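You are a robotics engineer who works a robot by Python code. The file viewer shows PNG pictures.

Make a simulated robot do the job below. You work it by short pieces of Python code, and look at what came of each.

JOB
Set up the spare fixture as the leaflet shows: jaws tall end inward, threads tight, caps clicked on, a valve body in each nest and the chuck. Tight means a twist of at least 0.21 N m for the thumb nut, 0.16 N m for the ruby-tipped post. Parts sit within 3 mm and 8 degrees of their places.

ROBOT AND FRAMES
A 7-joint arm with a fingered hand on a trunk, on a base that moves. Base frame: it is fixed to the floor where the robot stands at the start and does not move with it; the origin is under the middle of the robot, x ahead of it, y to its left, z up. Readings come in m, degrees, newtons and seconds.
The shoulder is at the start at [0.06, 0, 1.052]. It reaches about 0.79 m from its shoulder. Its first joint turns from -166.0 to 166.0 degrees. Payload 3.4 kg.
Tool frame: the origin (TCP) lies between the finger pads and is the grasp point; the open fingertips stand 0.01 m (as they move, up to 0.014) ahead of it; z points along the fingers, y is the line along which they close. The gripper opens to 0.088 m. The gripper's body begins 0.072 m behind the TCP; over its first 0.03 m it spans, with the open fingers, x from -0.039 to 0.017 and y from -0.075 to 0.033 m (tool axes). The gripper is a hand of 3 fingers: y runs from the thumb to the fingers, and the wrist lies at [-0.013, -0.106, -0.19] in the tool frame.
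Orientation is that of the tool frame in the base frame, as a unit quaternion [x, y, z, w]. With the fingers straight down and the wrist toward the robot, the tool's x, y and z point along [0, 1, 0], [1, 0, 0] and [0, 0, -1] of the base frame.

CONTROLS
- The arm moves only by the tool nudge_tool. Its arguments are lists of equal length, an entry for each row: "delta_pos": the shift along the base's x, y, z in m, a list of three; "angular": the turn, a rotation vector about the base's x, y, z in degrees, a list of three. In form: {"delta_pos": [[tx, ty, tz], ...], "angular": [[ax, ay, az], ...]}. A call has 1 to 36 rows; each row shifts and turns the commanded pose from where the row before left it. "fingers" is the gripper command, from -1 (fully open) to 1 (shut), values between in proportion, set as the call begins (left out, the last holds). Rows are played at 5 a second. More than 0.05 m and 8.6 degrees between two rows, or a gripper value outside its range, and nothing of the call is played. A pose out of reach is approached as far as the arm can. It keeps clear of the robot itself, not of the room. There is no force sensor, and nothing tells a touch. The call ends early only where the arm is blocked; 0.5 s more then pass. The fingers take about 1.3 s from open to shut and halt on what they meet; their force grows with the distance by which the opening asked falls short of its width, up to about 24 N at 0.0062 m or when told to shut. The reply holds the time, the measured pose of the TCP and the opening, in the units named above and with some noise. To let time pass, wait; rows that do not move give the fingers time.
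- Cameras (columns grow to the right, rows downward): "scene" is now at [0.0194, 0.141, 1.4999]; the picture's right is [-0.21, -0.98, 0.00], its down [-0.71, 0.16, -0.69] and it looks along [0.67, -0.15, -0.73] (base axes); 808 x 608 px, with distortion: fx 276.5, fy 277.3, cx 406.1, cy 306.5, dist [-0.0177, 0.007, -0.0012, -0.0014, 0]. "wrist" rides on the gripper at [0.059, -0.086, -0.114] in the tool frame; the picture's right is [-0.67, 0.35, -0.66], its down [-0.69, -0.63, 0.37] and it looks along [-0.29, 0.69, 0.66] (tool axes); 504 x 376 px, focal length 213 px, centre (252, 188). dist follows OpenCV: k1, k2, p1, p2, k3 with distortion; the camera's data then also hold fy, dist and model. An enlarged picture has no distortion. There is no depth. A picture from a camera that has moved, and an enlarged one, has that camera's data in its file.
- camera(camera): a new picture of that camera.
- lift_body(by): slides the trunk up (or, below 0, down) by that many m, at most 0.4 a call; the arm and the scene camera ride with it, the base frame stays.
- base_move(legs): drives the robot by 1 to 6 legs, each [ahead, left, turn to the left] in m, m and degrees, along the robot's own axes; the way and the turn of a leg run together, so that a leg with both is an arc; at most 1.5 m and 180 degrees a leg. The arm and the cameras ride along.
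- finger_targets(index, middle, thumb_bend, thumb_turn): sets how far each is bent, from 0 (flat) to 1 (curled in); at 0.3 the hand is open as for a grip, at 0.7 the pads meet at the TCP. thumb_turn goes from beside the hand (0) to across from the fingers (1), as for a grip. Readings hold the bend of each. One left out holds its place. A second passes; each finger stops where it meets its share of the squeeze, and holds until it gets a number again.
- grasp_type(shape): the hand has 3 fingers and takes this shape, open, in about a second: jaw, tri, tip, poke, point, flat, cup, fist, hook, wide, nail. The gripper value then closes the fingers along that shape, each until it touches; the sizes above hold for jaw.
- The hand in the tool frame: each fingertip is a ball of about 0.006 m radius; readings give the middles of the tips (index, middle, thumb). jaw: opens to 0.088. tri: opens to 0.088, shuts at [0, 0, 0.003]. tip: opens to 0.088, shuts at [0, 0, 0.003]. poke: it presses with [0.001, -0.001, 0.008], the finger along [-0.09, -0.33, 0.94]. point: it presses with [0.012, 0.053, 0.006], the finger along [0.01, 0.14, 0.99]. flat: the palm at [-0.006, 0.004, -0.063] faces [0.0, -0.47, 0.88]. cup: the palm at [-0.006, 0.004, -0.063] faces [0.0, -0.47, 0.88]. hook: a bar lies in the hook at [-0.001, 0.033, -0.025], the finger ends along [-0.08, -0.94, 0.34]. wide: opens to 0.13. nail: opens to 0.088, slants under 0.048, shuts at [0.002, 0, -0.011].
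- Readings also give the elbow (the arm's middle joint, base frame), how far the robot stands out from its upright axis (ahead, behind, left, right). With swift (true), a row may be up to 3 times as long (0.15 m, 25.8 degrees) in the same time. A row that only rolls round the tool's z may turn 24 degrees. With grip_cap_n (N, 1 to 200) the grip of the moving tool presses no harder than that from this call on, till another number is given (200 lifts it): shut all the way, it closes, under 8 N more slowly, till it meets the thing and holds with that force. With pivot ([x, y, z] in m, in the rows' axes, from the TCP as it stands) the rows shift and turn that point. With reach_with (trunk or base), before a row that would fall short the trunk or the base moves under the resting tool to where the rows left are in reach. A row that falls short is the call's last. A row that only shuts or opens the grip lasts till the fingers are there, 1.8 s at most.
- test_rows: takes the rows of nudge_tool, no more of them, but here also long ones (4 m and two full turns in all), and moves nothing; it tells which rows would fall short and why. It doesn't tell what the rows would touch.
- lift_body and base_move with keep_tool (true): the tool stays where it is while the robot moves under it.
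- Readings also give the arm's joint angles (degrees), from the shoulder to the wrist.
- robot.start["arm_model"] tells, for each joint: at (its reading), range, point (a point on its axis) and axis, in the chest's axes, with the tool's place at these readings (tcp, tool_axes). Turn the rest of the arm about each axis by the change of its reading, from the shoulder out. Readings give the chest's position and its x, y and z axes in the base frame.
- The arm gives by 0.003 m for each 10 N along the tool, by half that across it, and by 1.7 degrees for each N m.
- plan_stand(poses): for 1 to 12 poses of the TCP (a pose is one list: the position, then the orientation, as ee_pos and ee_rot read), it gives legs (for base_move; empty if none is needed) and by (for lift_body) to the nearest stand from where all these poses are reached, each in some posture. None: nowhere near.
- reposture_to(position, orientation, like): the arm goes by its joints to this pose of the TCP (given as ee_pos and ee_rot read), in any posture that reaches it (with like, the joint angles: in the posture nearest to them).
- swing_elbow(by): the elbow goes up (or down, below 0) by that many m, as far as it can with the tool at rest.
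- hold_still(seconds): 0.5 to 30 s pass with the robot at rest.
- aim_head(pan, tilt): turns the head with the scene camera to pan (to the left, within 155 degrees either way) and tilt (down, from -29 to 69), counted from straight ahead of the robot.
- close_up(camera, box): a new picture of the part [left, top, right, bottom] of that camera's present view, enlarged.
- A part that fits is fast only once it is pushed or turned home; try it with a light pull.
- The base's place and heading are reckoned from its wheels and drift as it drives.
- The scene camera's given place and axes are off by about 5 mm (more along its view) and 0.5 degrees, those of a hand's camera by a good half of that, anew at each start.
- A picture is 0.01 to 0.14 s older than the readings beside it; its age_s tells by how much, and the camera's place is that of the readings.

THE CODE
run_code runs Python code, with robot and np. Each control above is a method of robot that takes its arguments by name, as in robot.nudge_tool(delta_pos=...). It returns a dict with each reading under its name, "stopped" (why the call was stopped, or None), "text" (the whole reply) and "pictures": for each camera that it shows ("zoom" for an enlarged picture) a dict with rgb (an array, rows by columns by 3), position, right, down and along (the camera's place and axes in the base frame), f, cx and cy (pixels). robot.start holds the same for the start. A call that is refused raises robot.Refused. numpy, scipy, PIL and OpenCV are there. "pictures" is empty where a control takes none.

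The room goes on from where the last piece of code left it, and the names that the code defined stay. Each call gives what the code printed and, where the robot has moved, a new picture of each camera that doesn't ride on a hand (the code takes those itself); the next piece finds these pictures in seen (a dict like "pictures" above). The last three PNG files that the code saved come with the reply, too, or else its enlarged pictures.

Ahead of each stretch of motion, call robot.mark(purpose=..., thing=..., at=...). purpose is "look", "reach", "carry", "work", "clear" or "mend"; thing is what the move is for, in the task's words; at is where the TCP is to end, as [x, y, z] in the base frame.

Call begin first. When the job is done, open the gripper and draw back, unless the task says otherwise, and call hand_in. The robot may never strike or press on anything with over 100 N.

Request:
begin()

```text
The code runs in /workdir/runs/start0.
time_s: 0.0
ee_pos: [0.3842, -0.1213, 1.1075]
ee_rot: [0.707, 0.707, 0.0, 0.0]
opening: 0.0874
shape: jaw
bend: [0.3, 0.3, 0.3, 0.97]
fingertips: [[0.0046, 0.0491, 0.0014], [-0.0088, 0.0495, 0.0031], [0.0, -0.0495, 0.0017]]
joint angles: [20.7, -20.0, -8.7, 118.1, 18.9, 50.2, -37.8]
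elbow: [0.0056, 0.015, 1.308]
trunk travel left (down, up): [-0.525, 0.065]
robot x, y, heading: [-0.0008, -0.0021, 0.2]
stands out: [0.448, 0.245, 0.239, 0.236]
chest position: [-0.0013, 0.0016, 1.0516]
chest axes: [[1.0, 0.0, 0.0007], [0.0, 1.0, -0.0004], [-0.0007, 0.0004, 1.0]]
head pan, tilt: [-12.3, 46.7]
at 0 s; pictures: scene
```

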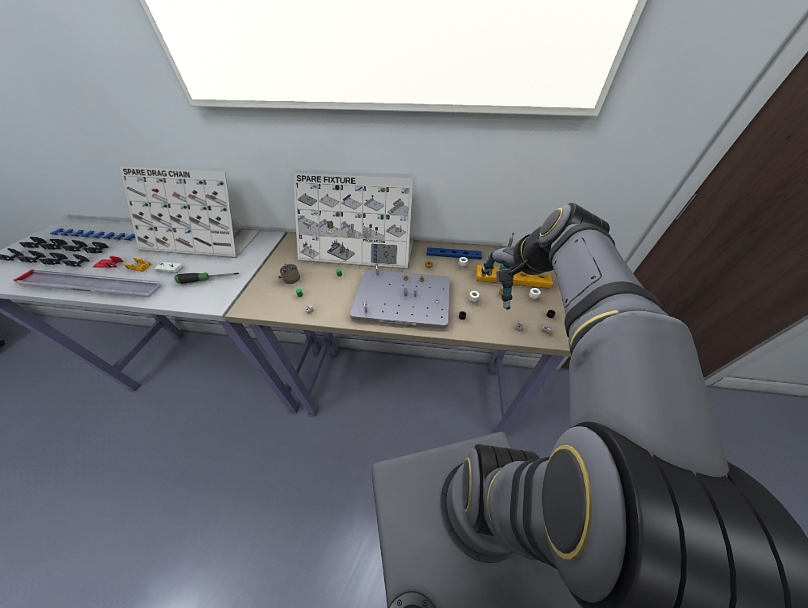

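```python
from PIL import Image
import json
print(robot.start.keys())
print(robot.start['arm_model'])
def save(p,name):
    Image.fromarray(p['rgb']).save(name)
r=robot.close_up(camera='scene',box=[285,168,420,272])
p=r['pictures']['zoom']; print(p['rgb'].shape, {k:v for k,v in p.items() if k!='rgb'})
save(p,'leaf.png')
r=robot.close_up(camera='scene',box=[265,240,415,345]); save(r['pictures']['zoom'],'l.png')
r=robot.close_up(camera='scene',box=[415,235,570,350]); save(r['pictures']['zoom'],'r.png')
```

```text
dict_keys(['stopped', 'text', 'time_s', 'ee_pos', 'ee_rot', 'opening', 'shape', 'bend', 'fingertips', 'joint angles', 'elbow', 'trunk travel left (down, up)', 'robot x, y, heading', 'stands out', 'chest position', 'chest axes', 'head pan, tilt', 'pictures', 'arm_model'])
{'at': [20.66, -19.96, -8.73, 118.15, 18.88, 50.19, -37.79], 'range': [[-164.0, 164.0], [-84.0, 118.0], [-147.0, 147.0], [2.0, 147.0], [-164.0, 164.0], [-115.0, 115.0], [-172.0, 172.0]], 'point': [[0.0606, -0.0004, -0.1532], [0.0607, -0.0004, 0.0003], [0.0358, 0.009, 0.0738], [0.0057, 0.0147, 0.2567], [0.0957, -0.036, 0.2759], [0.2794, -0.1355, 0.2449], [0.3215, -0.1355, 0.189]], 'axis': [[-0.0007, 0.0004, -1.0], [0.3529, 0.9357, 0.0001], [-0.3187, 0.1201, 0.9402], [0.4823, 0.8745, 0.0518], [0.8698, -0.471, -0.1468], [0.49, 0.7899, 0.3687], [0.6013, 0.0, -0.7991]], 'slides': [False, False, False, False, False, False, False], 'tcp': [0.3852, -0.1228, 0.055], 'tool_axes': [[0.0005, 1.0, 0.0003], [1.0, -0.0005, -0.0007], [-0.0007, 0.0003, -1.0]]}
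(609, 808, 3) {'position': array([0.0194, 0.141 , 1.4999]), 'right': array([-2.134e-01, -9.770e-01,  2.000e-04]), 'down': array([-0.7111,  0.1551, -0.6858]), 'along': array([ 0.67  , -0.1465, -0.7278]), 'f': 1617.8, 'cx': 718.0, 'cy': 810.3, 'age_s': 0.038}
at 0 s; pictures: leaf.png, l.png, r.png
```

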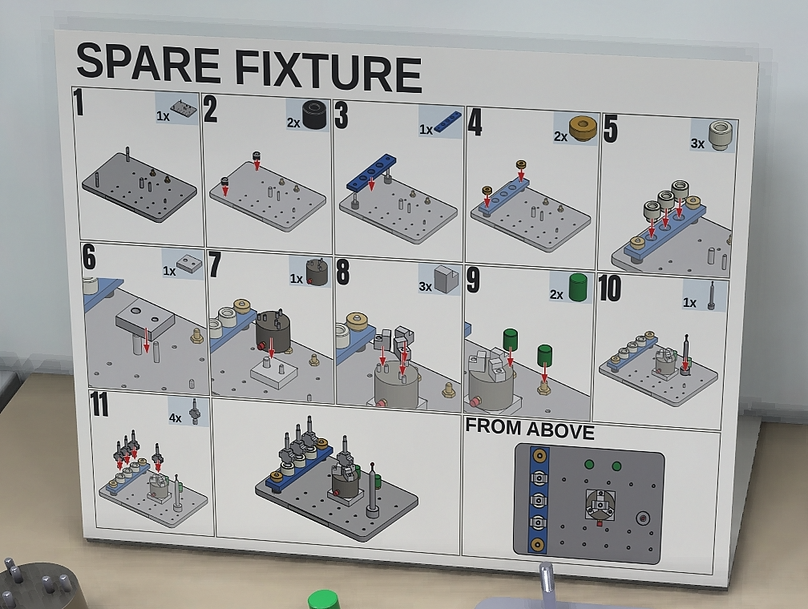

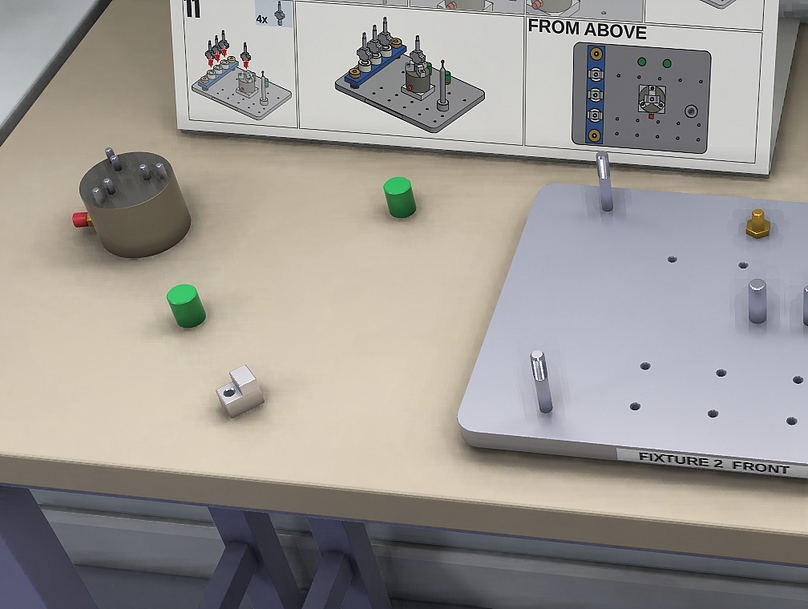

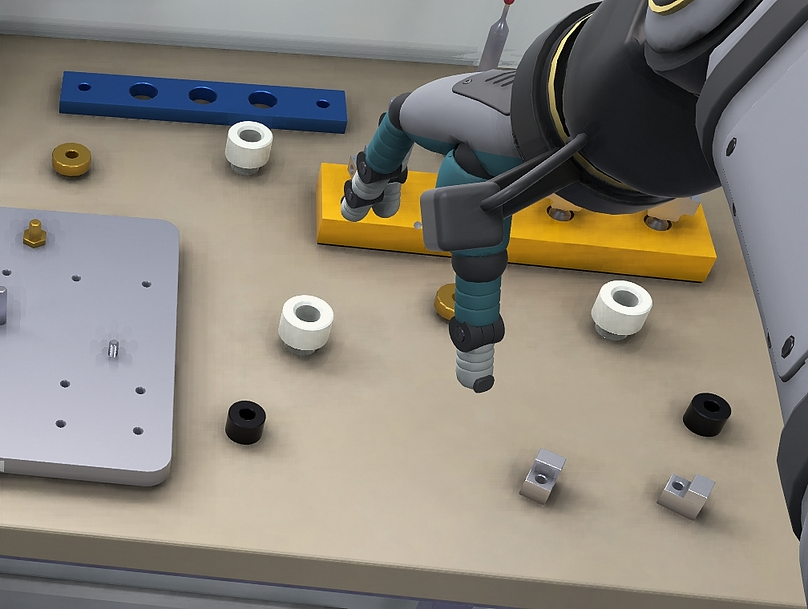

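```python
r=robot.close_up(camera='scene',box=[295,182,365,235]); save(r['pictures']['zoom'],'a.png')
r=robot.close_up(camera='scene',box=[345,185,415,238]); save(r['pictures']['zoom'],'b.png')
r=robot.close_up(camera='scene',box=[315,228,405,270]); save(r['pictures']['zoom'],'c.png')
```

```text
at 0 s; pictures: a.png, b.png, c.png
```

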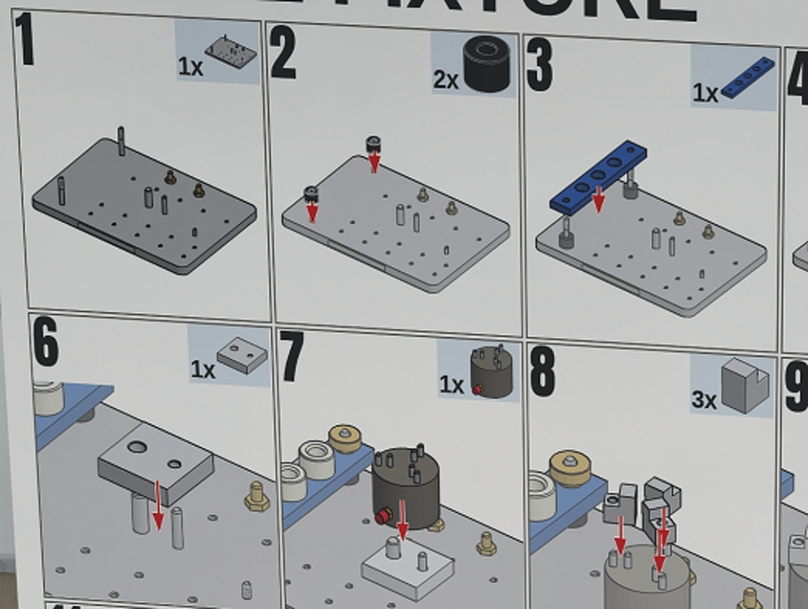

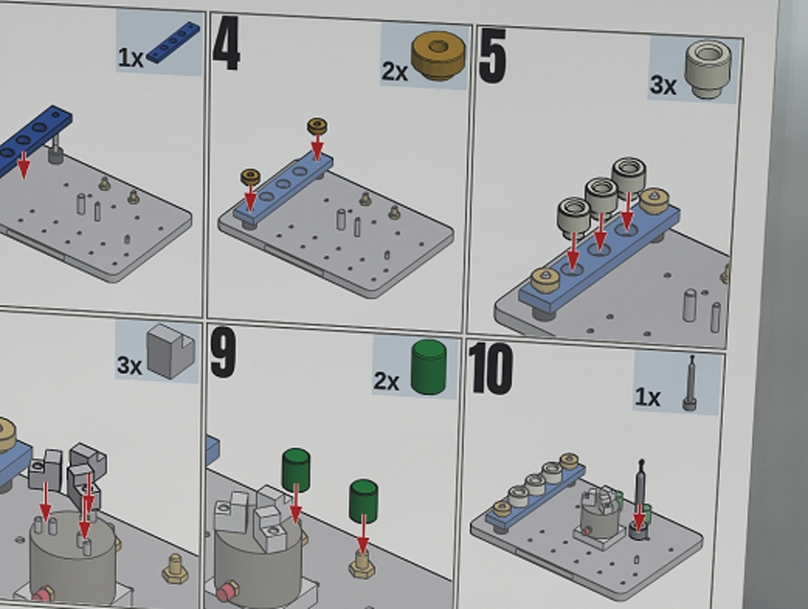

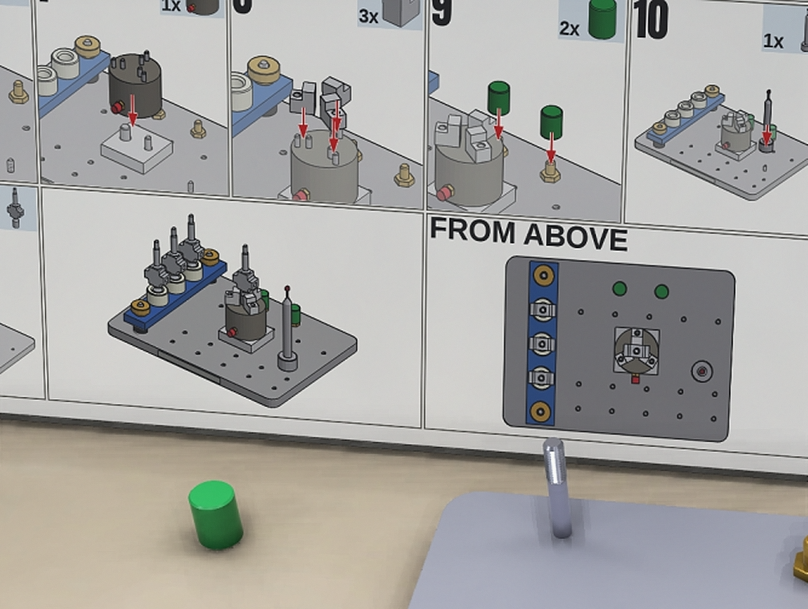

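```python
r=robot.close_up(camera='scene',box=[340,250,465,340]); save(r['pictures']['zoom'],'a.png')
r=robot.close_up(camera='scene',box=[460,225,570,310]); save(r['pictures']['zoom'],'b.png')
r=robot.camera(camera='wrist'); save(r['pictures']['wrist'],'c.png'); print({k:v for k,v in r['pictures']['wrist'].items() if k!='rgb'})
```

```text
{'position': array([ 0.2982, -0.0638,  1.2212]), 'right': array([ 0.3483, -0.6707,  0.6548]), 'down': array([-0.6304, -0.6846, -0.3659]), 'along': array([ 0.6937, -0.2854, -0.6613]), 'f': 213.4, 'cx': 252.0, 'cy': 188.0, 'age_s': 0.03}
at 0 s; pictures: a.png, b.png, c.png
```

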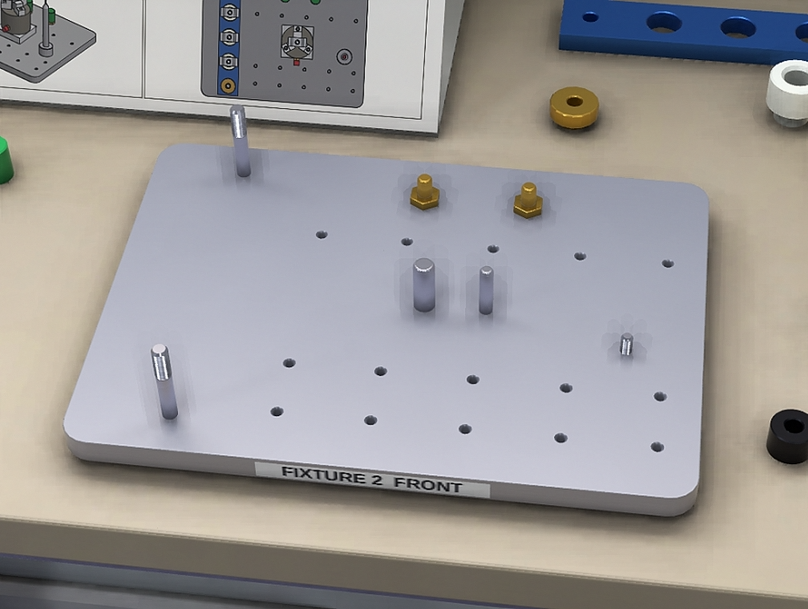

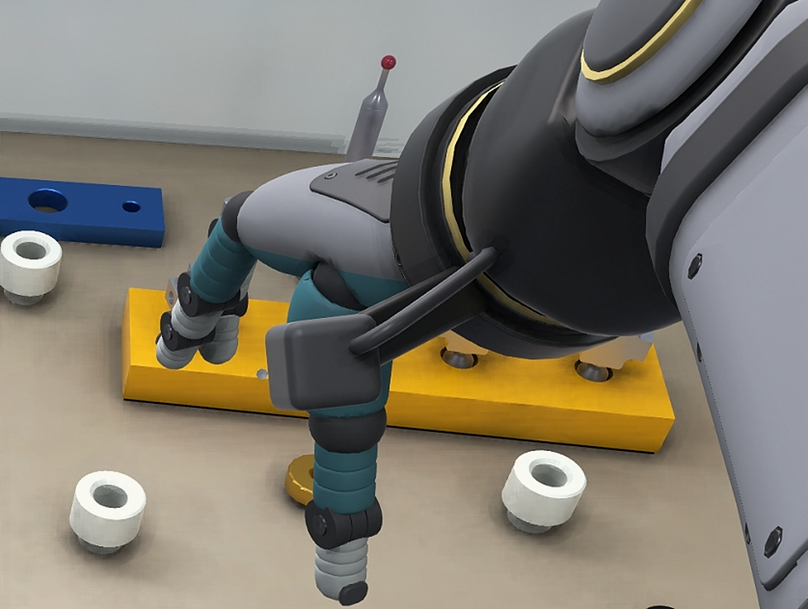

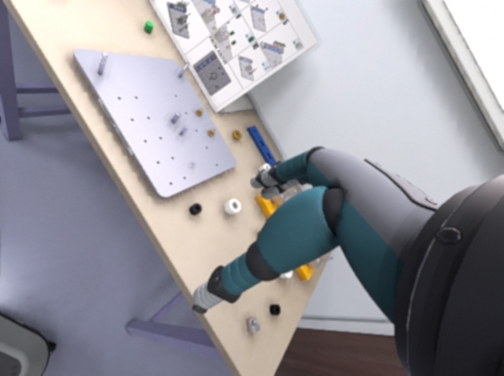

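```python
import cv2
from scipy.spatial.transform import Rotation as Rot
def ray(p,u,v):
    if 'dist' in p and p.get('dist') is not None:
        K=np.array([[p['f'],0,p['cx']],[0,p.get('fy',p['f']),p['cy']],[0,0,1.]])
        x,y=cv2.undistortPoints(np.array([[[u,v]]],float),K,np.array(p['dist'],float))[0,0]
    else:
        x=(u-p['cx'])/p['f']; y=(v-p['cy'])/p['f']
    d=np.array(p['right'])*x+np.array(p['down'])*y+np.array(p['along'])
    return np.array(p['position'],float), d/np.linalg.norm(d)
def onz(p,u,v,z):
    o,d=ray(p,u,v); return o+d*(z-o[2])/d[2]
def proj(p,X):
    q=np.array(X,float)-p['position']
    x,y,z=q@p['right'],q@p['down'],q@p['along']
    if 'dist' in p and p.get('dist') is not None:
        K=np.array([[p['f'],0,p['cx']],[0,p.get('fy',p['f']),p['cy']],[0,0,1.]])
        return cv2.projectPoints(np.array([[x,y,z]]),np.zeros(3),np.zeros(3),K,np.array(p['dist'],float))[0][0,0]
    return np.array([p['cx']+p['f']*x/z,p['cy']+p['f']*y/z])
def tri(obs):
    A=np.zeros((3,3));b=np.zeros(3);rs=[]
    for p,u,v in obs:
        o,d=ray(p,u,v);M=np.eye(3)-np.outer(d,d);A+=M;b+=M@o;rs.append((o,M))
    X=np.linalg.solve(A,b)
    return X,[round(float(np.linalg.norm(M@(X-o))),4) for o,M in rs]
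np.set_printoptions(precision=4,suppress=True,linewidth=150)
def zoom(cam,box,name=None):
    p=robot.close_up(camera=cam,box=[int(round(b)) for b in box])['pictures']['zoom']
    if name: save(p,name)
    return p
S0=robot.start['pictures']['scene']; print({k:v for k,v in S0.items() if k!='rgb'})
Zp=zoom('scene',[340,250,465,340],'a.png')
Wp=zoom('wrist',[60,40,260,220],'b.png')
Wr=zoom('wrist',[180,120,350,345],'c.png')
print(Wp['rgb'].shape,Wp['f'],Wr['rgb'].shape)
```

```text
{'position': array([0.0194, 0.141 , 1.4999]), 'right': array([-0.2134, -0.977 ,  0.0002]), 'down': array([-0.7111,  0.1551, -0.6858]), 'along': array([ 0.67  , -0.1465, -0.7278]), 'f': 276.5, 'cx': 406.1, 'cy': 306.5, 'fy': 277.3, 'dist': array([-0.0177,  0.007 , -0.0012, -0.0014,  0.    ]), 'model': 'radial', 'age_s': 0.038}
(376, 504, 3) 445.7 (376, 504, 3)
at 0 s; pictures: a.png, b.png, c.png
```

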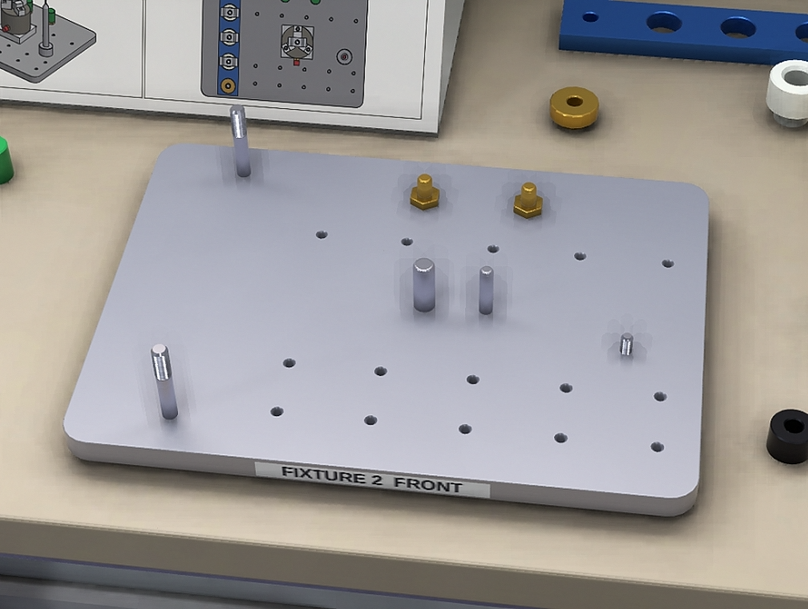

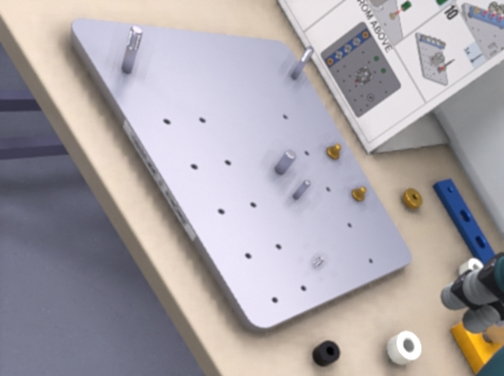

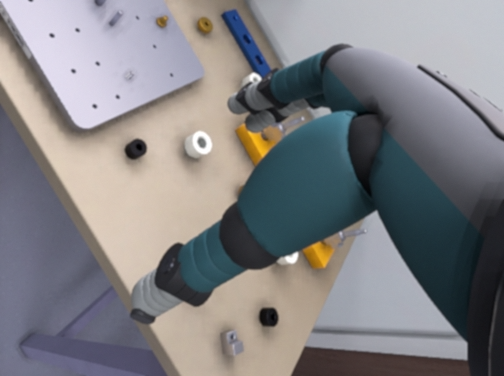

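```python
sc=[(277,411.5),(370.5,420),(465,429),(560.5,438),(657.5,447),(289,363),(380.5,371),(473,379.5),(566,388),(660,396.5),(321.5,234.5),(406.5,241.5),(493,249),(580,256),(667.5,263.5)]
wr=[(166.5,121.5),(194,166.5),(221,211.5),(248,255.5),(274.5,299.5),(202.5,120),(228,162.5),(253.5,204.5),(278.5,246.5),(303.5,288),(285,116.5),(306.5,153),(328,189),(349.5,225),(371,260.5)]
for a,b in zip(sc,wr):
    print(tri([(Zp,*a),(Wp,*b)]))
```

```text
(array([0.5711, 0.09  , 0.8898]), [0.0032, 0.0032])
(array([0.5543, 0.0493, 0.8927]), [0.0031, 0.0031])
(array([0.5368, 0.009 , 0.8964]), [0.0031, 0.0031])
(array([ 0.5185, -0.0303,  0.9018]), [0.0025, 0.0025])
(array([ 0.4986, -0.0683,  0.9098]), [0.0019, 0.0019])
(array([0.6006, 0.0797, 0.8893]), [0.0035, 0.0035])
(array([0.5831, 0.0389, 0.8926]), [0.0035, 0.0035])
(array([ 0.565 , -0.0013,  0.8969]), [0.0033, 0.0033])
(array([ 0.5458, -0.0404,  0.9026]), [0.0032, 0.0032])
(array([ 0.5253, -0.078 ,  0.9108]), [0.0027, 0.0027])
(array([0.6845, 0.0498, 0.8893]), [0.0047, 0.0047])
(array([0.6671, 0.0093, 0.8917]), [0.0049, 0.0049])
(array([ 0.6477, -0.0306,  0.8964]), [0.0049, 0.0049])
(array([ 0.6276, -0.0696,  0.9021]), [0.0049, 0.0049])
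(array([ 0.6052, -0.1066,  0.9106]), [0.0046, 0.0046])
at 0 s; pictures: none, as the robot has not moved
```

```python
for z in (0.88,0.89):
    P=np.array([onz(Zp,*a,z) for a in sc]); Q=np.array([onz(Wp,*a,z) for a in wr])
    print(z,'scene',np.linalg.norm(P[4]-P[0])/4,np.linalg.norm(P[14]-P[10])/4,np.linalg.norm(P[10]-P[0]),np.linalg.norm(P[5]-P[0]),np.degrees(np.arctan2(*(P[4]-P[0])[1::-1])),np.degrees(np.arctan2(*(P[10]-P[0])[1::-1])))
    print(z,'wrist',np.linalg.norm(Q[4]-Q[0])/4,np.linalg.norm(Q[14]-Q[10])/4,np.linalg.norm(Q[10]-Q[0]),np.linalg.norm(Q[5]-Q[0]),np.degrees(np.arctan2(*(Q[4]-Q[0])[1::-1])),np.degrees(np.arctan2(*(Q[10]-Q[0])[1::-1])))
    print((P-Q)[[0,4,10,14]])
zt=0.87
for n,uv in dict(chuck=(290,278),cap1=(339,274),cap2=(299,295),jawL=(309,310),sp1=(462,317),sp2=(551,315),jaw2=(519,327),jaw3=(547,331),nest1=(474,300),nest2=(535,297),nest3=(463,266),nut1=(429,265),nut2=(503,292),barL=(427,254),barR=(481,258),rackL=(476,280),rackR=(552,287),edgeL=(226,317),edgeR=(568,351),backL=(285,233)).items():
    print(n,onz(S0,*uv,zt))
print('base corner',onz(S0,373,463,0.25),onz(S0,505,432,0.25), onz(S0,373,463,0.35))
print('legs',onz(S0,315,414,0),onz(S0,497,432,0),onz(S0,335,355,0),onz(S0,490,373,0))
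zoom('scene',[215,220,600,480],'a.png')
```

```text
0.88 scene 0.04448407580862201 0.044520308131194924 0.12451566244272584 0.03177252527890202 -109.4415959250626 -19.642978500451868
0.88 wrist 0.04327967657859866 0.04334427725935009 0.12027765590211023 0.03126491412870632 -110.07408535839035 -19.964834255484647
[[ 0.0094 -0.0036  0.    ]
 [ 0.0096 -0.0088  0.    ]
 [ 0.0137 -0.0044  0.    ]
 [ 0.0141 -0.0096  0.    ]]
0.89 scene 0.043766474972864275 0.043802122808865605 0.12250702133218029 0.03125998252557245 -109.4415959250626 -19.64297850045185
0.89 wrist 0.04201122181369249 0.042073929156789994 0.11675251944542453 0.03034859190922483 -110.07408535839038 -19.96483425548467
[[ 0.0084  0.0018  0.    ]
 [ 0.0079 -0.0054  0.    ]
 [ 0.0141  0.0005  0.    ]
 [ 0.0137 -0.0067  0.    ]]
chuck [0.8173 0.3788 0.87  ]
cap1 [0.8026 0.2114 0.87  ]
cap2 [0.7237 0.3443 0.87  ]
jawL [0.6487 0.311  0.87  ]
sp1 [ 0.5206 -0.1418  0.87  ]
sp2 [ 0.4695 -0.4116  0.87  ]
jaw2 [ 0.4477 -0.2924  0.87  ]
jaw3 [ 0.4163 -0.3651  0.87  ]
nest1 [ 0.5806 -0.2047  0.87  ]
nest2 [ 0.5509 -0.4044  0.87  ]
nest3 [ 0.7521 -0.231   0.87  ]
nut1 [ 0.7839 -0.1116  0.87  ]
nut2 [ 0.5949 -0.3126  0.87  ]
barL [ 0.8501 -0.1222  0.87  ]
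barR [ 0.783  -0.3141  0.87  ]
rackL [ 0.67   -0.2479  0.87  ]
rackR [ 0.5819 -0.4861  0.87  ]
edgeL [0.6724 0.557  0.87  ]
edgeR [ 0.3413 -0.3834  0.87  ]
backL [1.1182 0.4189 0.87  ]
base corner [0.3454 0.2068 0.25  ] [ 0.3419 -0.3733  0.25  ] [0.3193 0.2016 0.35  ]
legs [0.718 0.498 0.   ] [ 0.4157 -0.435   0.    ] [1.0811 0.3747 0.    ] [ 0.7477 -0.5426  0.    ]
at 0 s; pictures: a.png
```

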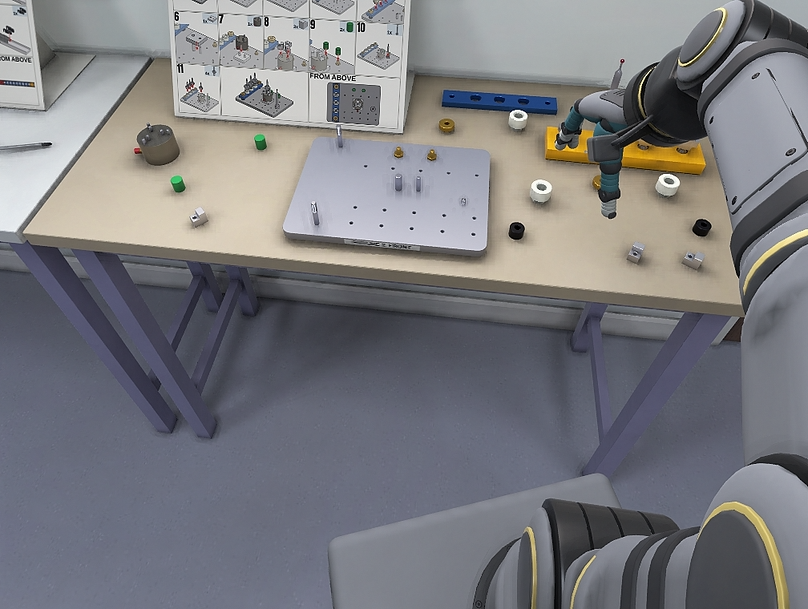

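```python
from scipy.optimize import least_squares
AM=robot.start['arm_model']
q0=np.array(AM['at']);AP=np.array(AM['point']);AA=np.array(AM['axis']);AA/=np.linalg.norm(AA,axis=1)[:,None]
QR=np.array(AM['range']);T0p=np.array(AM['tcp']);T0R=np.array(AM['tool_axes']).T
def rodr(a,th):
    K=np.array([[0,-a[2],a[1]],[a[2],0,-a[0]],[-a[1],a[0],0]]);return np.eye(3)+np.sin(th)*K+(1-np.cos(th))*K@K
def fk(q,full=False):
    R=np.eye(3);t=np.zeros(3);pts=[];axs=[]
    for i in range(7):
        pts.append(R@AP[i]+t);axs.append(R@AA[i])
        Ri=rodr(AA[i],np.radians(q[i]-q0[i]));ti=AP[i]-Ri@AP[i]
        t=R@ti+t;R=R@Ri
    if full: return R@T0p+t,R@T0R,np.array(pts),np.array(axs)
    return R@T0p+t,R@T0R
def ik(p,R,qi,it=60):
    q=np.array(qi,float)
    for k in range(it):
        P,Rr,pts,axs=fk(q,True)
        e=np.r_[p-P,0.3*Rot.from_matrix(R@Rr.T).as_rotvec()]
        if np.linalg.norm(e)<3e-4: return q,True
        J=np.vstack([np.cross(axs,P-pts).T,0.3*axs.T])
        w=np.ones(7)
        for _ in range(3):
            Jw=J*w
            dq=w*(Jw.T@np.linalg.solve(Jw@Jw.T+2e-4*np.eye(6),e))
            qn=q+np.degrees(dq)
            bad=((qn<QR[:,0])|(qn>QR[:,1]))&(w>0)
            if not bad.any():break
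            w[bad]=0
        m=np.abs(dq).max()
        if m>0.3:dq*=0.3/m
        q=np.clip(q+np.degrees(dq),QR[:,0],QR[:,1])
    return q,False
RD=np.array([[0,1,0],[1,0,0],[0,0,-1.]]).T
def Rz(a): return Rot.from_euler('z',a,degrees=True).as_matrix()
def Ryaw(a): return Rz(a)@RD
H=-19.5; Rh=Rz(H)
def nt(P): return Rh.T@np.array(P)
zt=0.855
L={}
for n,uv in dict(chuck=(290,278),cap1=(339,274),cap2=(299,295),jawL=(309,310),sp1=(462,317),sp2=(551,315),jaw2=(519,327),jaw3=(547,331),nest1=(474,300),nest2=(535,297),nest3=(463,266),nut1=(429,265),nut2=(503,292),barC=(454,256),rackL=(483,278),rackR=(545,285),post=(505,262),edgeL=(226,317),edgeR=(568,351),leafL=(297,259),leafR=(409,268)).items():
    L[n]=nt(onz(S0,*uv,zt)); print(n,L[n])
for n,uv in dict(studN=(170,415),studF=(244,174),pinB=(424,307),pinS=(486,311),pstud=(626,354),nipR=(528,207)).items():
    L[n]=nt(onz(Zp,*uv,zt+0.015)); print(n,L[n])
def yawrange(P,stand,dz):
    p=np.array([P[0]-stand[0],P[1]-stand[1],P[2]+0.02-1.052-dz])
    a0=np.degrees(np.arctan2(p[1],p[0]-0.06))
    qi=q0.copy(); qi[0]=-a0; qi[2]=0;qi[4]=0;qi[6]=-45
    qs,ok=ik(p,Ryaw(a0),qi,200)
    if not ok: return None
    out=[]
    for s in(-1,1):
        q=qs;a=a0
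        while abs(a-a0)<180:
            q,ok=ik(p,Ryaw(a+s*10),q)
            if not ok:break
            a+=s*10
        out.append(int(a))
    return out
for stand in[(0.12,0.17),(0.16,0.17),(0.19,0.17)]:
  for dz in (0,0.06):
    print(stand,dz,{k:yawrange(L[k],stand,dz) for k in['studN','studF','pstud','chuck','barC','post','rackR','sp2','jaw3','sp1']})
```

```text
chuck [0.6599 0.6416 0.855 ]
cap1 [0.703 0.475 0.855]
cap2 [0.5814 0.5763 0.855 ]
jawL [0.5204 0.5185 0.855 ]
sp1 [0.5516 0.0377 0.855 ]
sp2 [ 0.5944 -0.2401  0.855 ]
jaw2 [ 0.5327 -0.1325  0.855 ]
jaw3 [ 0.5273 -0.2134  0.855 ]
nest1 [ 0.631  -0.0024  0.855 ]
nest2 [ 0.6705 -0.2053  0.855 ]
nest3 [0.8055 0.0308 0.855 ]
nut1 [0.7954 0.1569 0.855 ]
nut2 [ 0.6817 -0.1017  0.855 ]
barC [0.8632 0.0645 0.855 ]
rackL [ 0.7461 -0.0389  0.855 ]
rackR [ 0.7359 -0.2516  0.855 ]
post [ 0.8501 -0.128   0.855 ]
edgeL [0.4593 0.764  0.855 ]
edgeR [ 0.461  -0.2567  0.855 ]
leafL [0.7687 0.6603 0.855 ]
leafR [0.7685 0.2289 0.855 ]
studN [0.5212 0.3317 0.87  ]
studF [0.6994 0.3312 0.87  ]
pinB [0.6092 0.2211 0.87  ]
pinS [0.6102 0.1898 0.87  ]
pstud [0.5889 0.1184 0.87  ]
nipR [0.6917 0.1757 0.87  ]
(0.12, 0.17) 0 {'studN': [-154, 205], 'studF': [-82, 107], 'pstud': [-187, 172], 'chuck': [24, 54], 'barC': None, 'post': None, 'rackR': None, 'sp2': [-124, 25], 'jaw3': [-167, 62], 'sp1': [-199, 160]}
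(0.12, 0.17) 0.06 {'studN': [-154, 205], 'studF': [-82, 107], 'pstud': [-187, 172], 'chuck': [24, 54], 'barC': None, 'post': None, 'rackR': None, 'sp2': [-124, 25], 'jaw3': [-167, 62], 'sp1': [-199, 160]}
(0.16, 0.17) 0 {'studN': None, 'studF': [-111, 128], 'pstud': [-187, 172], 'chuck': [-3, 76], 'barC': [-49, 20], 'post': None, 'rackR': [-69, -19], 'sp2': [-147, 32], 'jaw3': [-191, 78], 'sp1': [-201, 158]}
(0.16, 0.17) 0.06 {'studN': None, 'studF': [-111, 128], 'pstud': [-187, 172], 'chuck': [-3, 76], 'barC': [-49, 20], 'post': None, 'rackR': [-69, -19], 'sp2': [-147, 32], 'jaw3': [-191, 78], 'sp1': [-201, 158]}
(0.19, 0.17) 0 {'studN': None, 'studF': [-130, 159], 'pstud': None, 'chuck': [-11, 98], 'barC': [-69, 40], 'post': [-56, -16], 'rackR': [-90, 0], 'sp2': [-159, 50], 'jaw3': [-214, 95], 'sp1': None}
(0.19, 0.17) 0.06 {'studN': None, 'studF': [-130, 159], 'pstud': None, 'chuck': [-11, 98], 'barC': [-69, 40], 'post': [-56, -16], 'rackR': [-90, -10], 'sp2': [-159, 40], 'jaw3': [-214, 95], 'sp1': None}
at 0 s; pictures: none, as the robot has not moved
```

```python
PIC={}
PIC['s0_leaf']=zoom('scene',[285,168,420,272])
PIC['s0_left']=zoom('scene',[240,235,375,337])
PIC['s0_plate']=Zp
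PIC['s0_right']=zoom('scene',[440,245,575,347])
PIC['s0_back']=zoom('scene',[410,215,545,317])
PIC['w0_plate']=Wp
rs=[robot.camera(camera='wrist') for i in range(12)]
print(rs[0]['text'])
print(rs[0].keys())
print(np.array([r['pictures']['wrist']['position'] for r in rs]))
if 'ee_pos' in rs[0]: print(np.array([list(r['ee_pos'])+list(r['ee_rot']) for r in rs]))
poses=[]
for k in ['studN','studF','pstud','chuck','barC','rackR','sp2','jaw3','sp1','jawL']:
    P=L[k]; a=np.degrees(np.arctan2(P[1]-0.16,P[0]-0.23))
    poses.append(list(Rh@(P+[0,0,0.02]))+list(Rot.from_matrix(Ryaw(a+H)).as_quat()))
print(robot.plan_stand(poses=[[float(x) for x in p] for p in poses])['text'])
zoom('scene',[340,400,560,608],'a.png')
```

```text
taken
dict_keys(['stopped', 'text', 'taken', 'pictures'])
[[ 0.2982 -0.0638  1.2212]
 [ 0.2982 -0.0638  1.2212]
 [ 0.2982 -0.0638  1.2212]
 [ 0.2982 -0.0638  1.2212]
 [ 0.2982 -0.0638  1.2212]
 [ 0.2982 -0.0638  1.2212]
 [ 0.2982 -0.0638  1.2212]
 [ 0.2982 -0.0638  1.2212]
 [ 0.2982 -0.0638  1.2212]
 [ 0.2982 -0.0638  1.2212]
 [ 0.2982 -0.0638  1.2212]
 [ 0.2982 -0.0638  1.2212]]
legs: [[0.45, 0.075, 0.0], [0.0, 0.0, -15.0]]
by: -0.2
at 0 s; pictures: scene, a.png
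```

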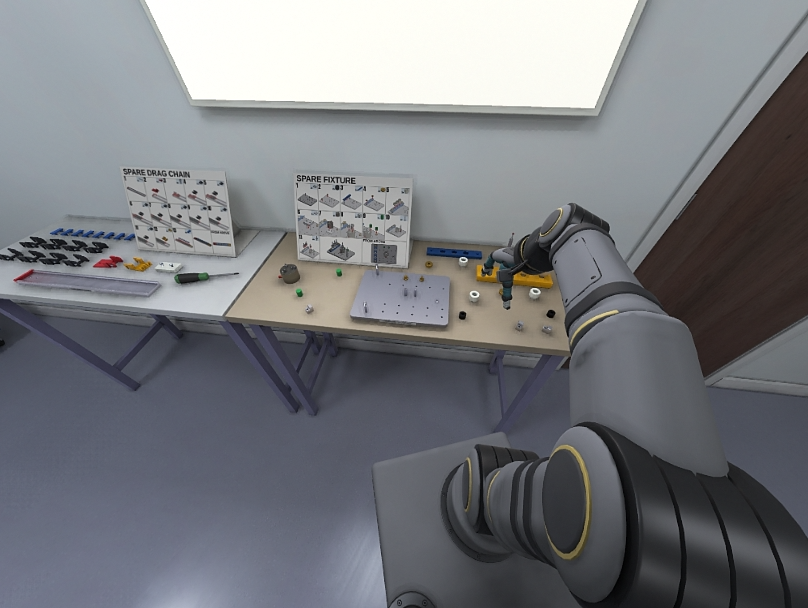

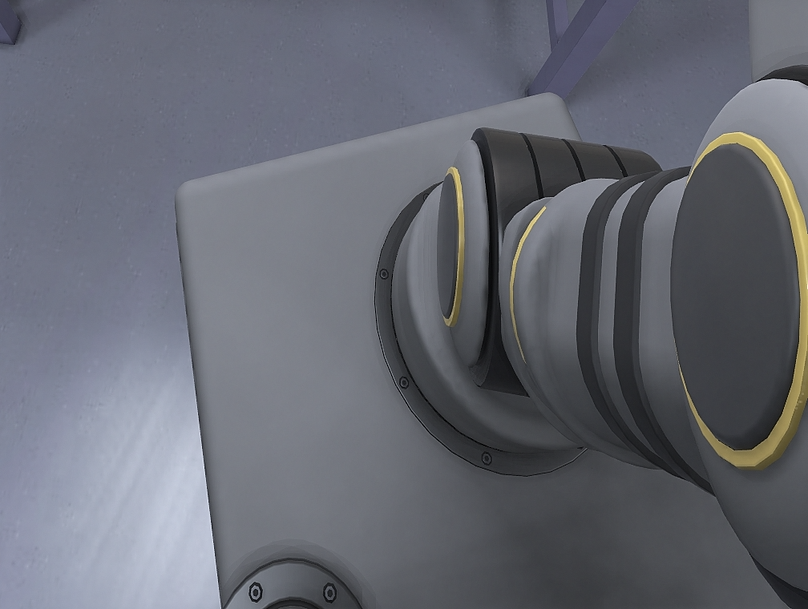

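```python
robot.mark(purpose='reach',thing='black spacer',at=[0.535,-0.15,1.03])
r=robot.base_move(legs=[[0.196,0.129,-19.7]])
print(r['text'])
PIC['s1']=robot.camera(camera='scene')['pictures']['scene']
PIC['w1']=robot.camera(camera='wrist')['pictures']['wrist']; save(PIC['w1'],'a.png')
print(nt(r['ee_pos']),nt(r['chest position']))
```

```text
time_s: 2.0
ee_pos: [0.5327, -0.151, 1.1061]
ee_rot: [0.818, 0.575, 0.0, 0.002]
opening: 0.0875
shape: jaw
bend: [0.3, 0.3, 0.3, 0.97]
fingertips: [[0.0046, 0.0491, 0.0014], [-0.0088, 0.0495, 0.0031], [0.0, -0.0495, 0.0017]]
joint angles: [20.6, -20.0, -8.7, 118.2, 18.9, 50.1, -37.7]
elbow: [0.2227, 0.1085, 1.3083]
trunk travel left (down, up): [-0.525, 0.065]
robot x, y, heading: [0.2123, 0.0919, -19.9]
stands out: [0.448, 0.275, 0.274, 0.281]
chest position: [0.2113, 0.0947, 1.0515]
chest axes: [[0.9408, -0.3389, 0.0005], [0.3389, 0.9408, -0.0005], [-0.0003, 0.0007, 1.0]]
head pan, tilt: [-12.3, 46.7]
[0.5525 0.0355 1.1061] [0.1676 0.1598 1.0515]
at 2 s; pictures: scene, a.png
```

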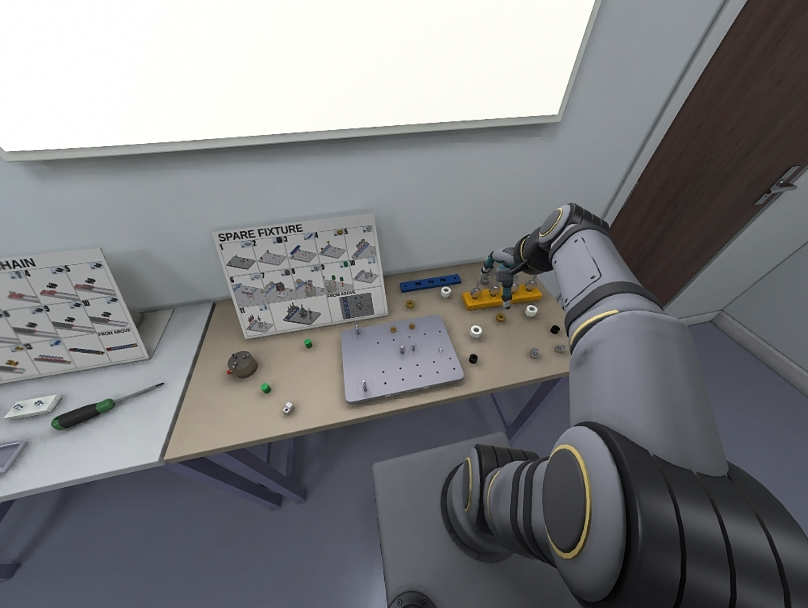

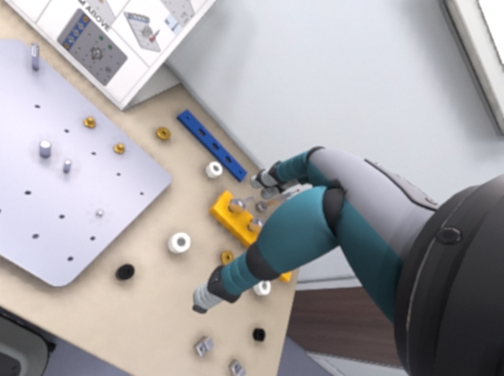

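```python
PIC['s1_plate']=zoom('scene',[335,305,470,407],'a.png')
PIC['s1_right']=zoom('scene',[440,250,575,352],'b.png')
PIC['s1_left']=zoom('scene',[205,325,340,427],'c.png')
```

```text
at 2 s; pictures: a.png, b.png, c.png
```

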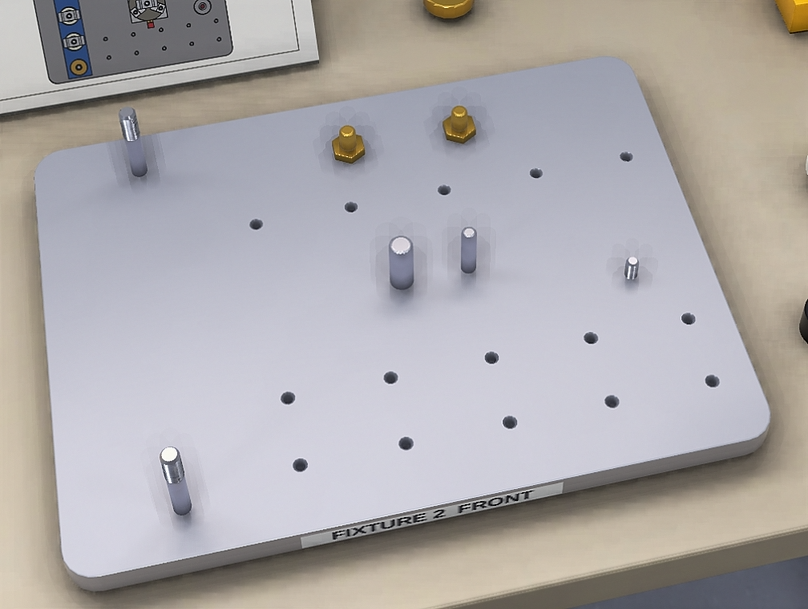

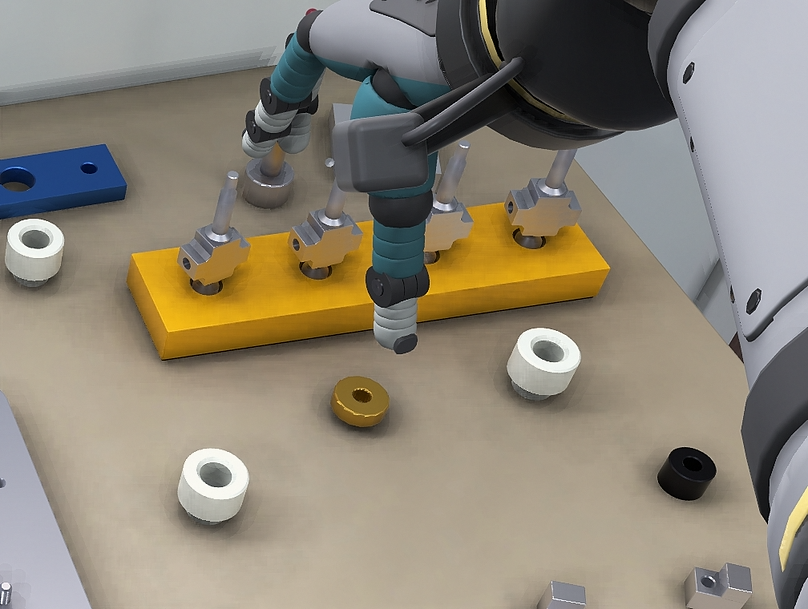

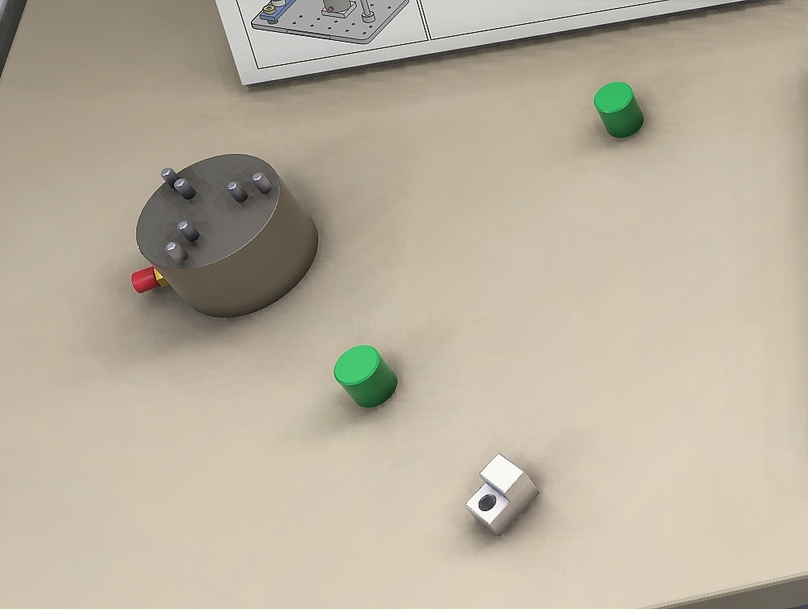

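```python
PIC['s1_leafA']=zoom('scene',[240,268,390,340],'a.png')
PIC['s1_leafB']=zoom('scene',[250,225,385,310],'b.png')
PIC['w1_plate']=zoom('wrist',[0,40,200,300]);
Image.fromarray(PIC['w1_plate']['rgb']).resize((1008,752),Image.BICUBIC).save('c.png')
```

```text
at 2 s; pictures: a.png, b.png, c.png
```

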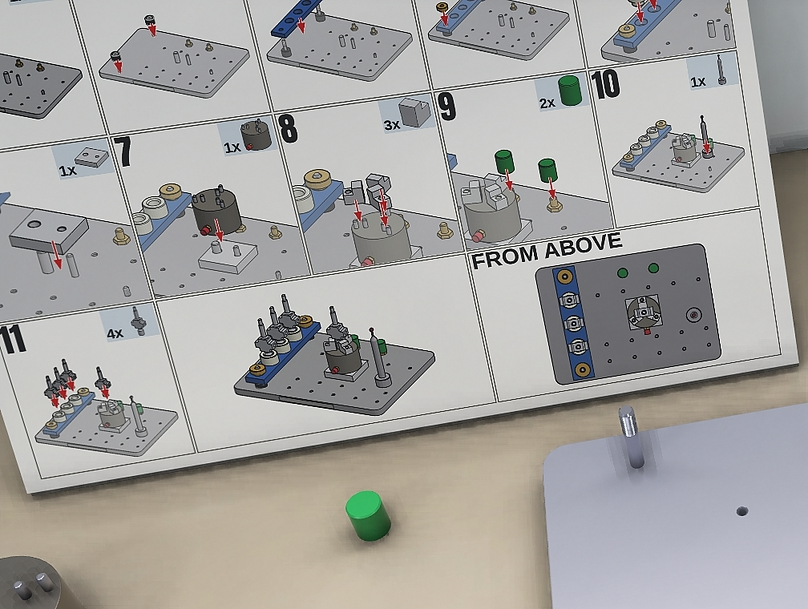

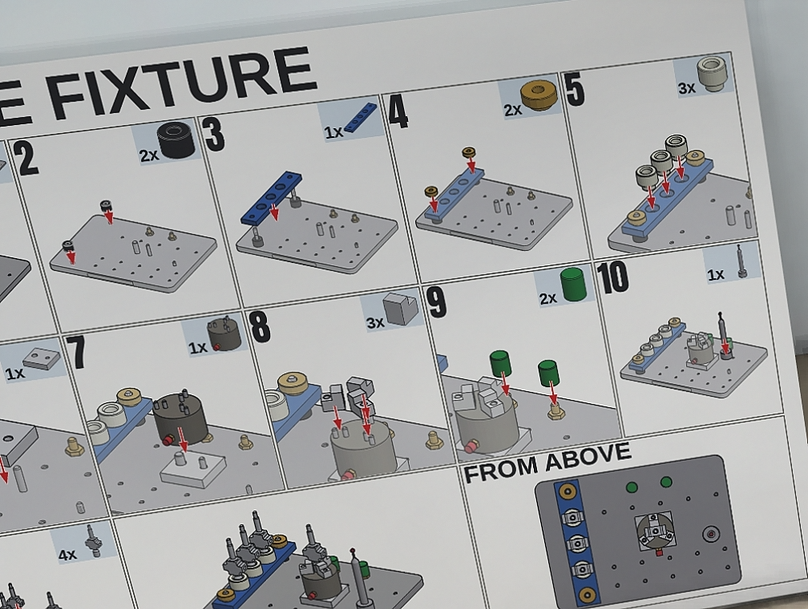

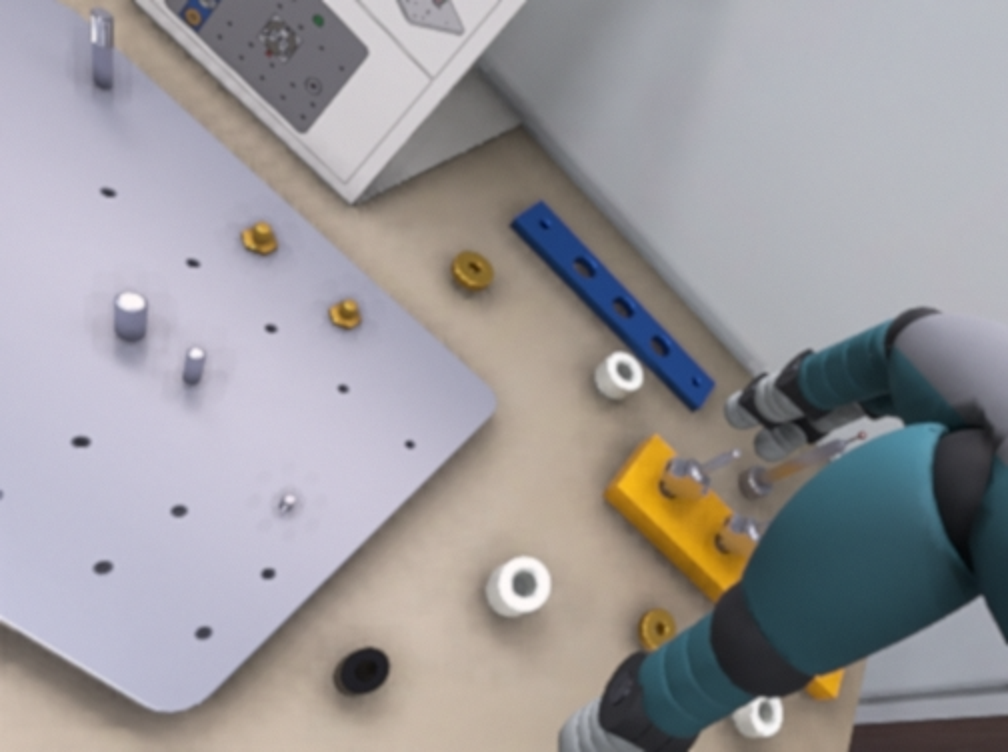

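```python
from scipy import ndimage as ndi
def toW(p,cam,rid,stand=1):
    q=dict(p); q['cam']=cam; q['rid']=rid; q['stand']=stand
    R=np.array([p['right'],p['down'],p['along']]).T
    U,_,Vt=np.linalg.svd(R); R=U@Vt
    q['R0']=Rh.T@R; q['p0']=Rh.T@np.array(p['position']); return q
CAL={'scene':np.zeros(6),'wrist':np.zeros(6)}; RID={}; ODO={0:np.zeros(3),1:np.zeros(3)}
def pose(p,cal=None,rid=None,odo=None):
    cal=cal or CAL; rid=RID if rid is None else rid; odo=odo or ODO
    c=cal[p['cam']]; R=p['R0']@Rot.from_rotvec(c[3:]).as_matrix(); o=p['p0']+p['R0']@c[:3]
    if p['rid'] in rid:
        d=rid[p['rid']]; Rd=Rot.from_rotvec(d[3:]).as_matrix(); piv=p.get('piv',o)
        R=Rd@R; o=piv+Rd@(o-piv)+d[:3]
    d=odo.get(p['stand'],np.zeros(3))
    if np.any(d):
        Rd=Rz(np.degrees(d[2])); R=Rd@R;o=Rd@o+[d[0],d[1],0]
    return o,R
def cp(p,**k):
    o,R=pose(p,**k); q=dict(p); q.update(position=o,right=R[:,0],down=R[:,1],along=R[:,2]); return q
def PJ(p,X,**k):
    o,R=pose(p,**k); q=(np.array(X,float)-o)@R
    if p.get('dist') is not None:
        K=np.array([[p['f'],0,p['cx']],[0,p.get('fy',p['f']),p['cy']],[0,0,1.]])
        out=cv2.projectPoints(q.reshape(-1,3),np.zeros(3),np.zeros(3),K,np.array(p['dist'],float))[0][:,0]
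        return out.reshape(q.shape[:-1]+(2,))
    return np.stack([p['cx']+p['f']*q[...,0]/q[...,2],p['cy']+p['f']*q[...,1]/q[...,2]],-1)
def OZ(p,u,v,z): return onz(cp(p),u,v,z)
def TRI(obs): return tri([(cp(p),u,v) for p,u,v in obs])
for k in list(PIC):
    PIC[k]=toW(PIC[k],'scene' if k[0]=='s' else 'wrist',k[:2],int(k[1]))
def blob(p,uv,rad):
    g=p['rgb'].astype(float).mean(2); u,v=uv; r=int(np.ceil(rad*1.9))+2
    iu,iv=int(round(u)),int(round(v))
    if iu-r<0 or iv-r<0 or iu+r>=g.shape[1] or iv+r>=g.shape[0]: return None
    w=g[iv-r:iv+r+1,iu-r:iu+r+1]
    b=np.r_[w[0],w[-1],w[:,0],w[:,-1]]; bg=np.median(b)
    if np.percentile(b,5)<0.85*bg or w.min()>0.7*bg: return None
    k=4; W=cv2.resize(w,None,fx=k,fy=k,interpolation=cv2.INTER_CUBIC)
    m=W<bg-0.3*(bg-w.min()); lab,n=ndi.label(m)
    i=1+np.argmax(ndi.sum(m,lab,range(1,n+1))); m=ndi.binary_fill_holes(lab==i)
    yy,xx=np.nonzero(m)
    return np.array([iu-r+(xx.mean()+.5)/k-.5,iv-r+(yy.mean()+.5)/k-.5])
s1=[(300,465),(406,443),(510,422),(612,401),(712,381),(288,398),(391,377),(491,357),(591,338),(688,318),(256,224),(351,207),(444,190),(536,173),(626,157)]
w1={2:(51,283),4:(101,316),6:(40,220),7:(89,255),9:None}
w1={3:(51,283),4:(101,316),7:(40,220),8:(89,255),9:(134,286),10:(54,96),11:(96,131),12:(135,164),13:(171,194),14:(204,222)}
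OBS=[]
for key,lst,rad in[('s0_plate',dict(enumerate(sc)),6),('w0_plate',dict(enumerate(wr)),3),('s1_plate',dict(enumerate(s1)),7),('w1_plate',w1,4.5)]:
    for i,uv in lst.items():
        b=blob(PIC[key],uv,rad)
        if b is not None: OBS.append((key,i,b))
print(len(OBS))
def holes(pl):
    x,y,z,a,sp,r1,r2=pl[:7]
    loc=np.array([[[0,r1,r2][i//5],-sp*(i%5),0] for i in range(15)])
    return loc@Rz(a).T+[x,y,z]
PL=np.array([0.52,0.28,0.87,0,0.045,0.032,0.126])
def BA(verbose=True):
    global PL
    rids=sorted({PIC[k]['rid'] for k,_,_ in OBS}); keys=sorted({k for k,_,_ in OBS})
    st=[s for s in ODO if s!=1]
    grp={k:(np.array([i for kk,i,_ in OBS if kk==k]),np.array([b for kk,_,b in OBS if kk==k])) for k in keys}
    def un(x):
        cal={'scene':x[7:13],'wrist':x[13:19]}; odo={1:np.zeros(3)}
        for j,s in enumerate(st): odo[s]=x[19+3*j:22+3*j]
        o=19+3*len(st)
        return x[:7],cal,odo,{r:x[o+6*j:o+6+6*j] for j,r in enumerate(rids)}
    def f(x):
        pl,cal,odo,rid=un(x); Hh=holes(pl); out=[]
        for k in keys:
            out.append(((PJ(PIC[k],Hh[grp[k][0]],cal=cal,rid=rid,odo=odo)-grp[k][1])/0.4).ravel())
        out+=[cal['scene']/np.r_[.004,.004,.007,[np.radians(.4)]*3],cal['wrist']/np.r_[.0025,.0025,.004,[np.radians(.25)]*3]]
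        out+=[odo[s]/[.006,.006,.01] for s in st]
        out+=[rid[r]/SIG[r[0]] for r in rids]
        return np.concatenate(out)
    x0=np.r_[PL,CAL['scene'],CAL['wrist'],np.concatenate([ODO[s] for s in st]),np.concatenate([RID.get(r,np.zeros(6)) for r in rids])]
    s=least_squares(f,x0,x_scale='jac',loss='soft_l1',f_scale=2)
    PL,cal,odo,rid=un(s.x); CAL.update(cal);ODO.update(odo);RID.update(rid)
    sd=np.sqrt(np.diag(np.linalg.inv(s.jac.T@s.jac)))
    if verbose:
        print('PL',PL,'\nsd',sd[:7]); 
        for j,c in enumerate(CAL): print(c,CAL[c][:3]*1e3,np.degrees(CAL[c][3:]),'sd',sd[7+6*j:10+6*j]*1e3)
        print(ODO); Hh=holes(PL)
        for k in keys[-8:]: print(k,len(grp[k][0]),'rms %.2f'%np.sqrt(np.mean((PJ(PIC[k],Hh[grp[k][0]])-grp[k][1])**2)),RID[PIC[k]['rid']][:3]*1e3,np.degrees(RID[PIC[k]['rid']][3:]))
SIG={'s':np.r_[[.0005]*3,[np.radians(.05)]*3],'w':np.r_[[.0005]*3,[np.radians(.12)]*3]}
BA()
```

```text
55
PL [ 0.5183  0.2851  0.8704 -0.3109  0.0446  0.0317  0.1239] 
sd [0.0036 0.0033 0.007  0.2329 0.0007 0.0005 0.0019]
scene [-1.7421  3.2029  2.7491] [-0.3592 -0.249   0.3647] sd [2.9392 2.664  5.9953]
wrist [ 1.4076 -0.0947 -0.4672] [-0.0295  0.1719 -0.2088] sd [2.3071 2.2169 3.7665]
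{0: array([ 0.0003, -0.0007,  0.0011]), 1: array([0., 0., 0.])}
s0_plate 15 rms 0.03 [ 0.0334  0.0353 -0.072 ] [0.0062 0.0008 0.0001]
s1_plate 15 rms 0.04 [-0.0614  0.0094  0.03  ] [ 0.0011  0.005  -0.0014]
w0_plate 15 rms 0.06 [-0.0311 -0.0399  0.1114] [-0.032  -0.028   0.0188]
w1_plate 10 rms 0.07 [ 0.0592 -0.0048 -0.069 ] [-0.0176  0.0073 -0.0076]
at 2 s; pictures: none, as the robot has not moved
```

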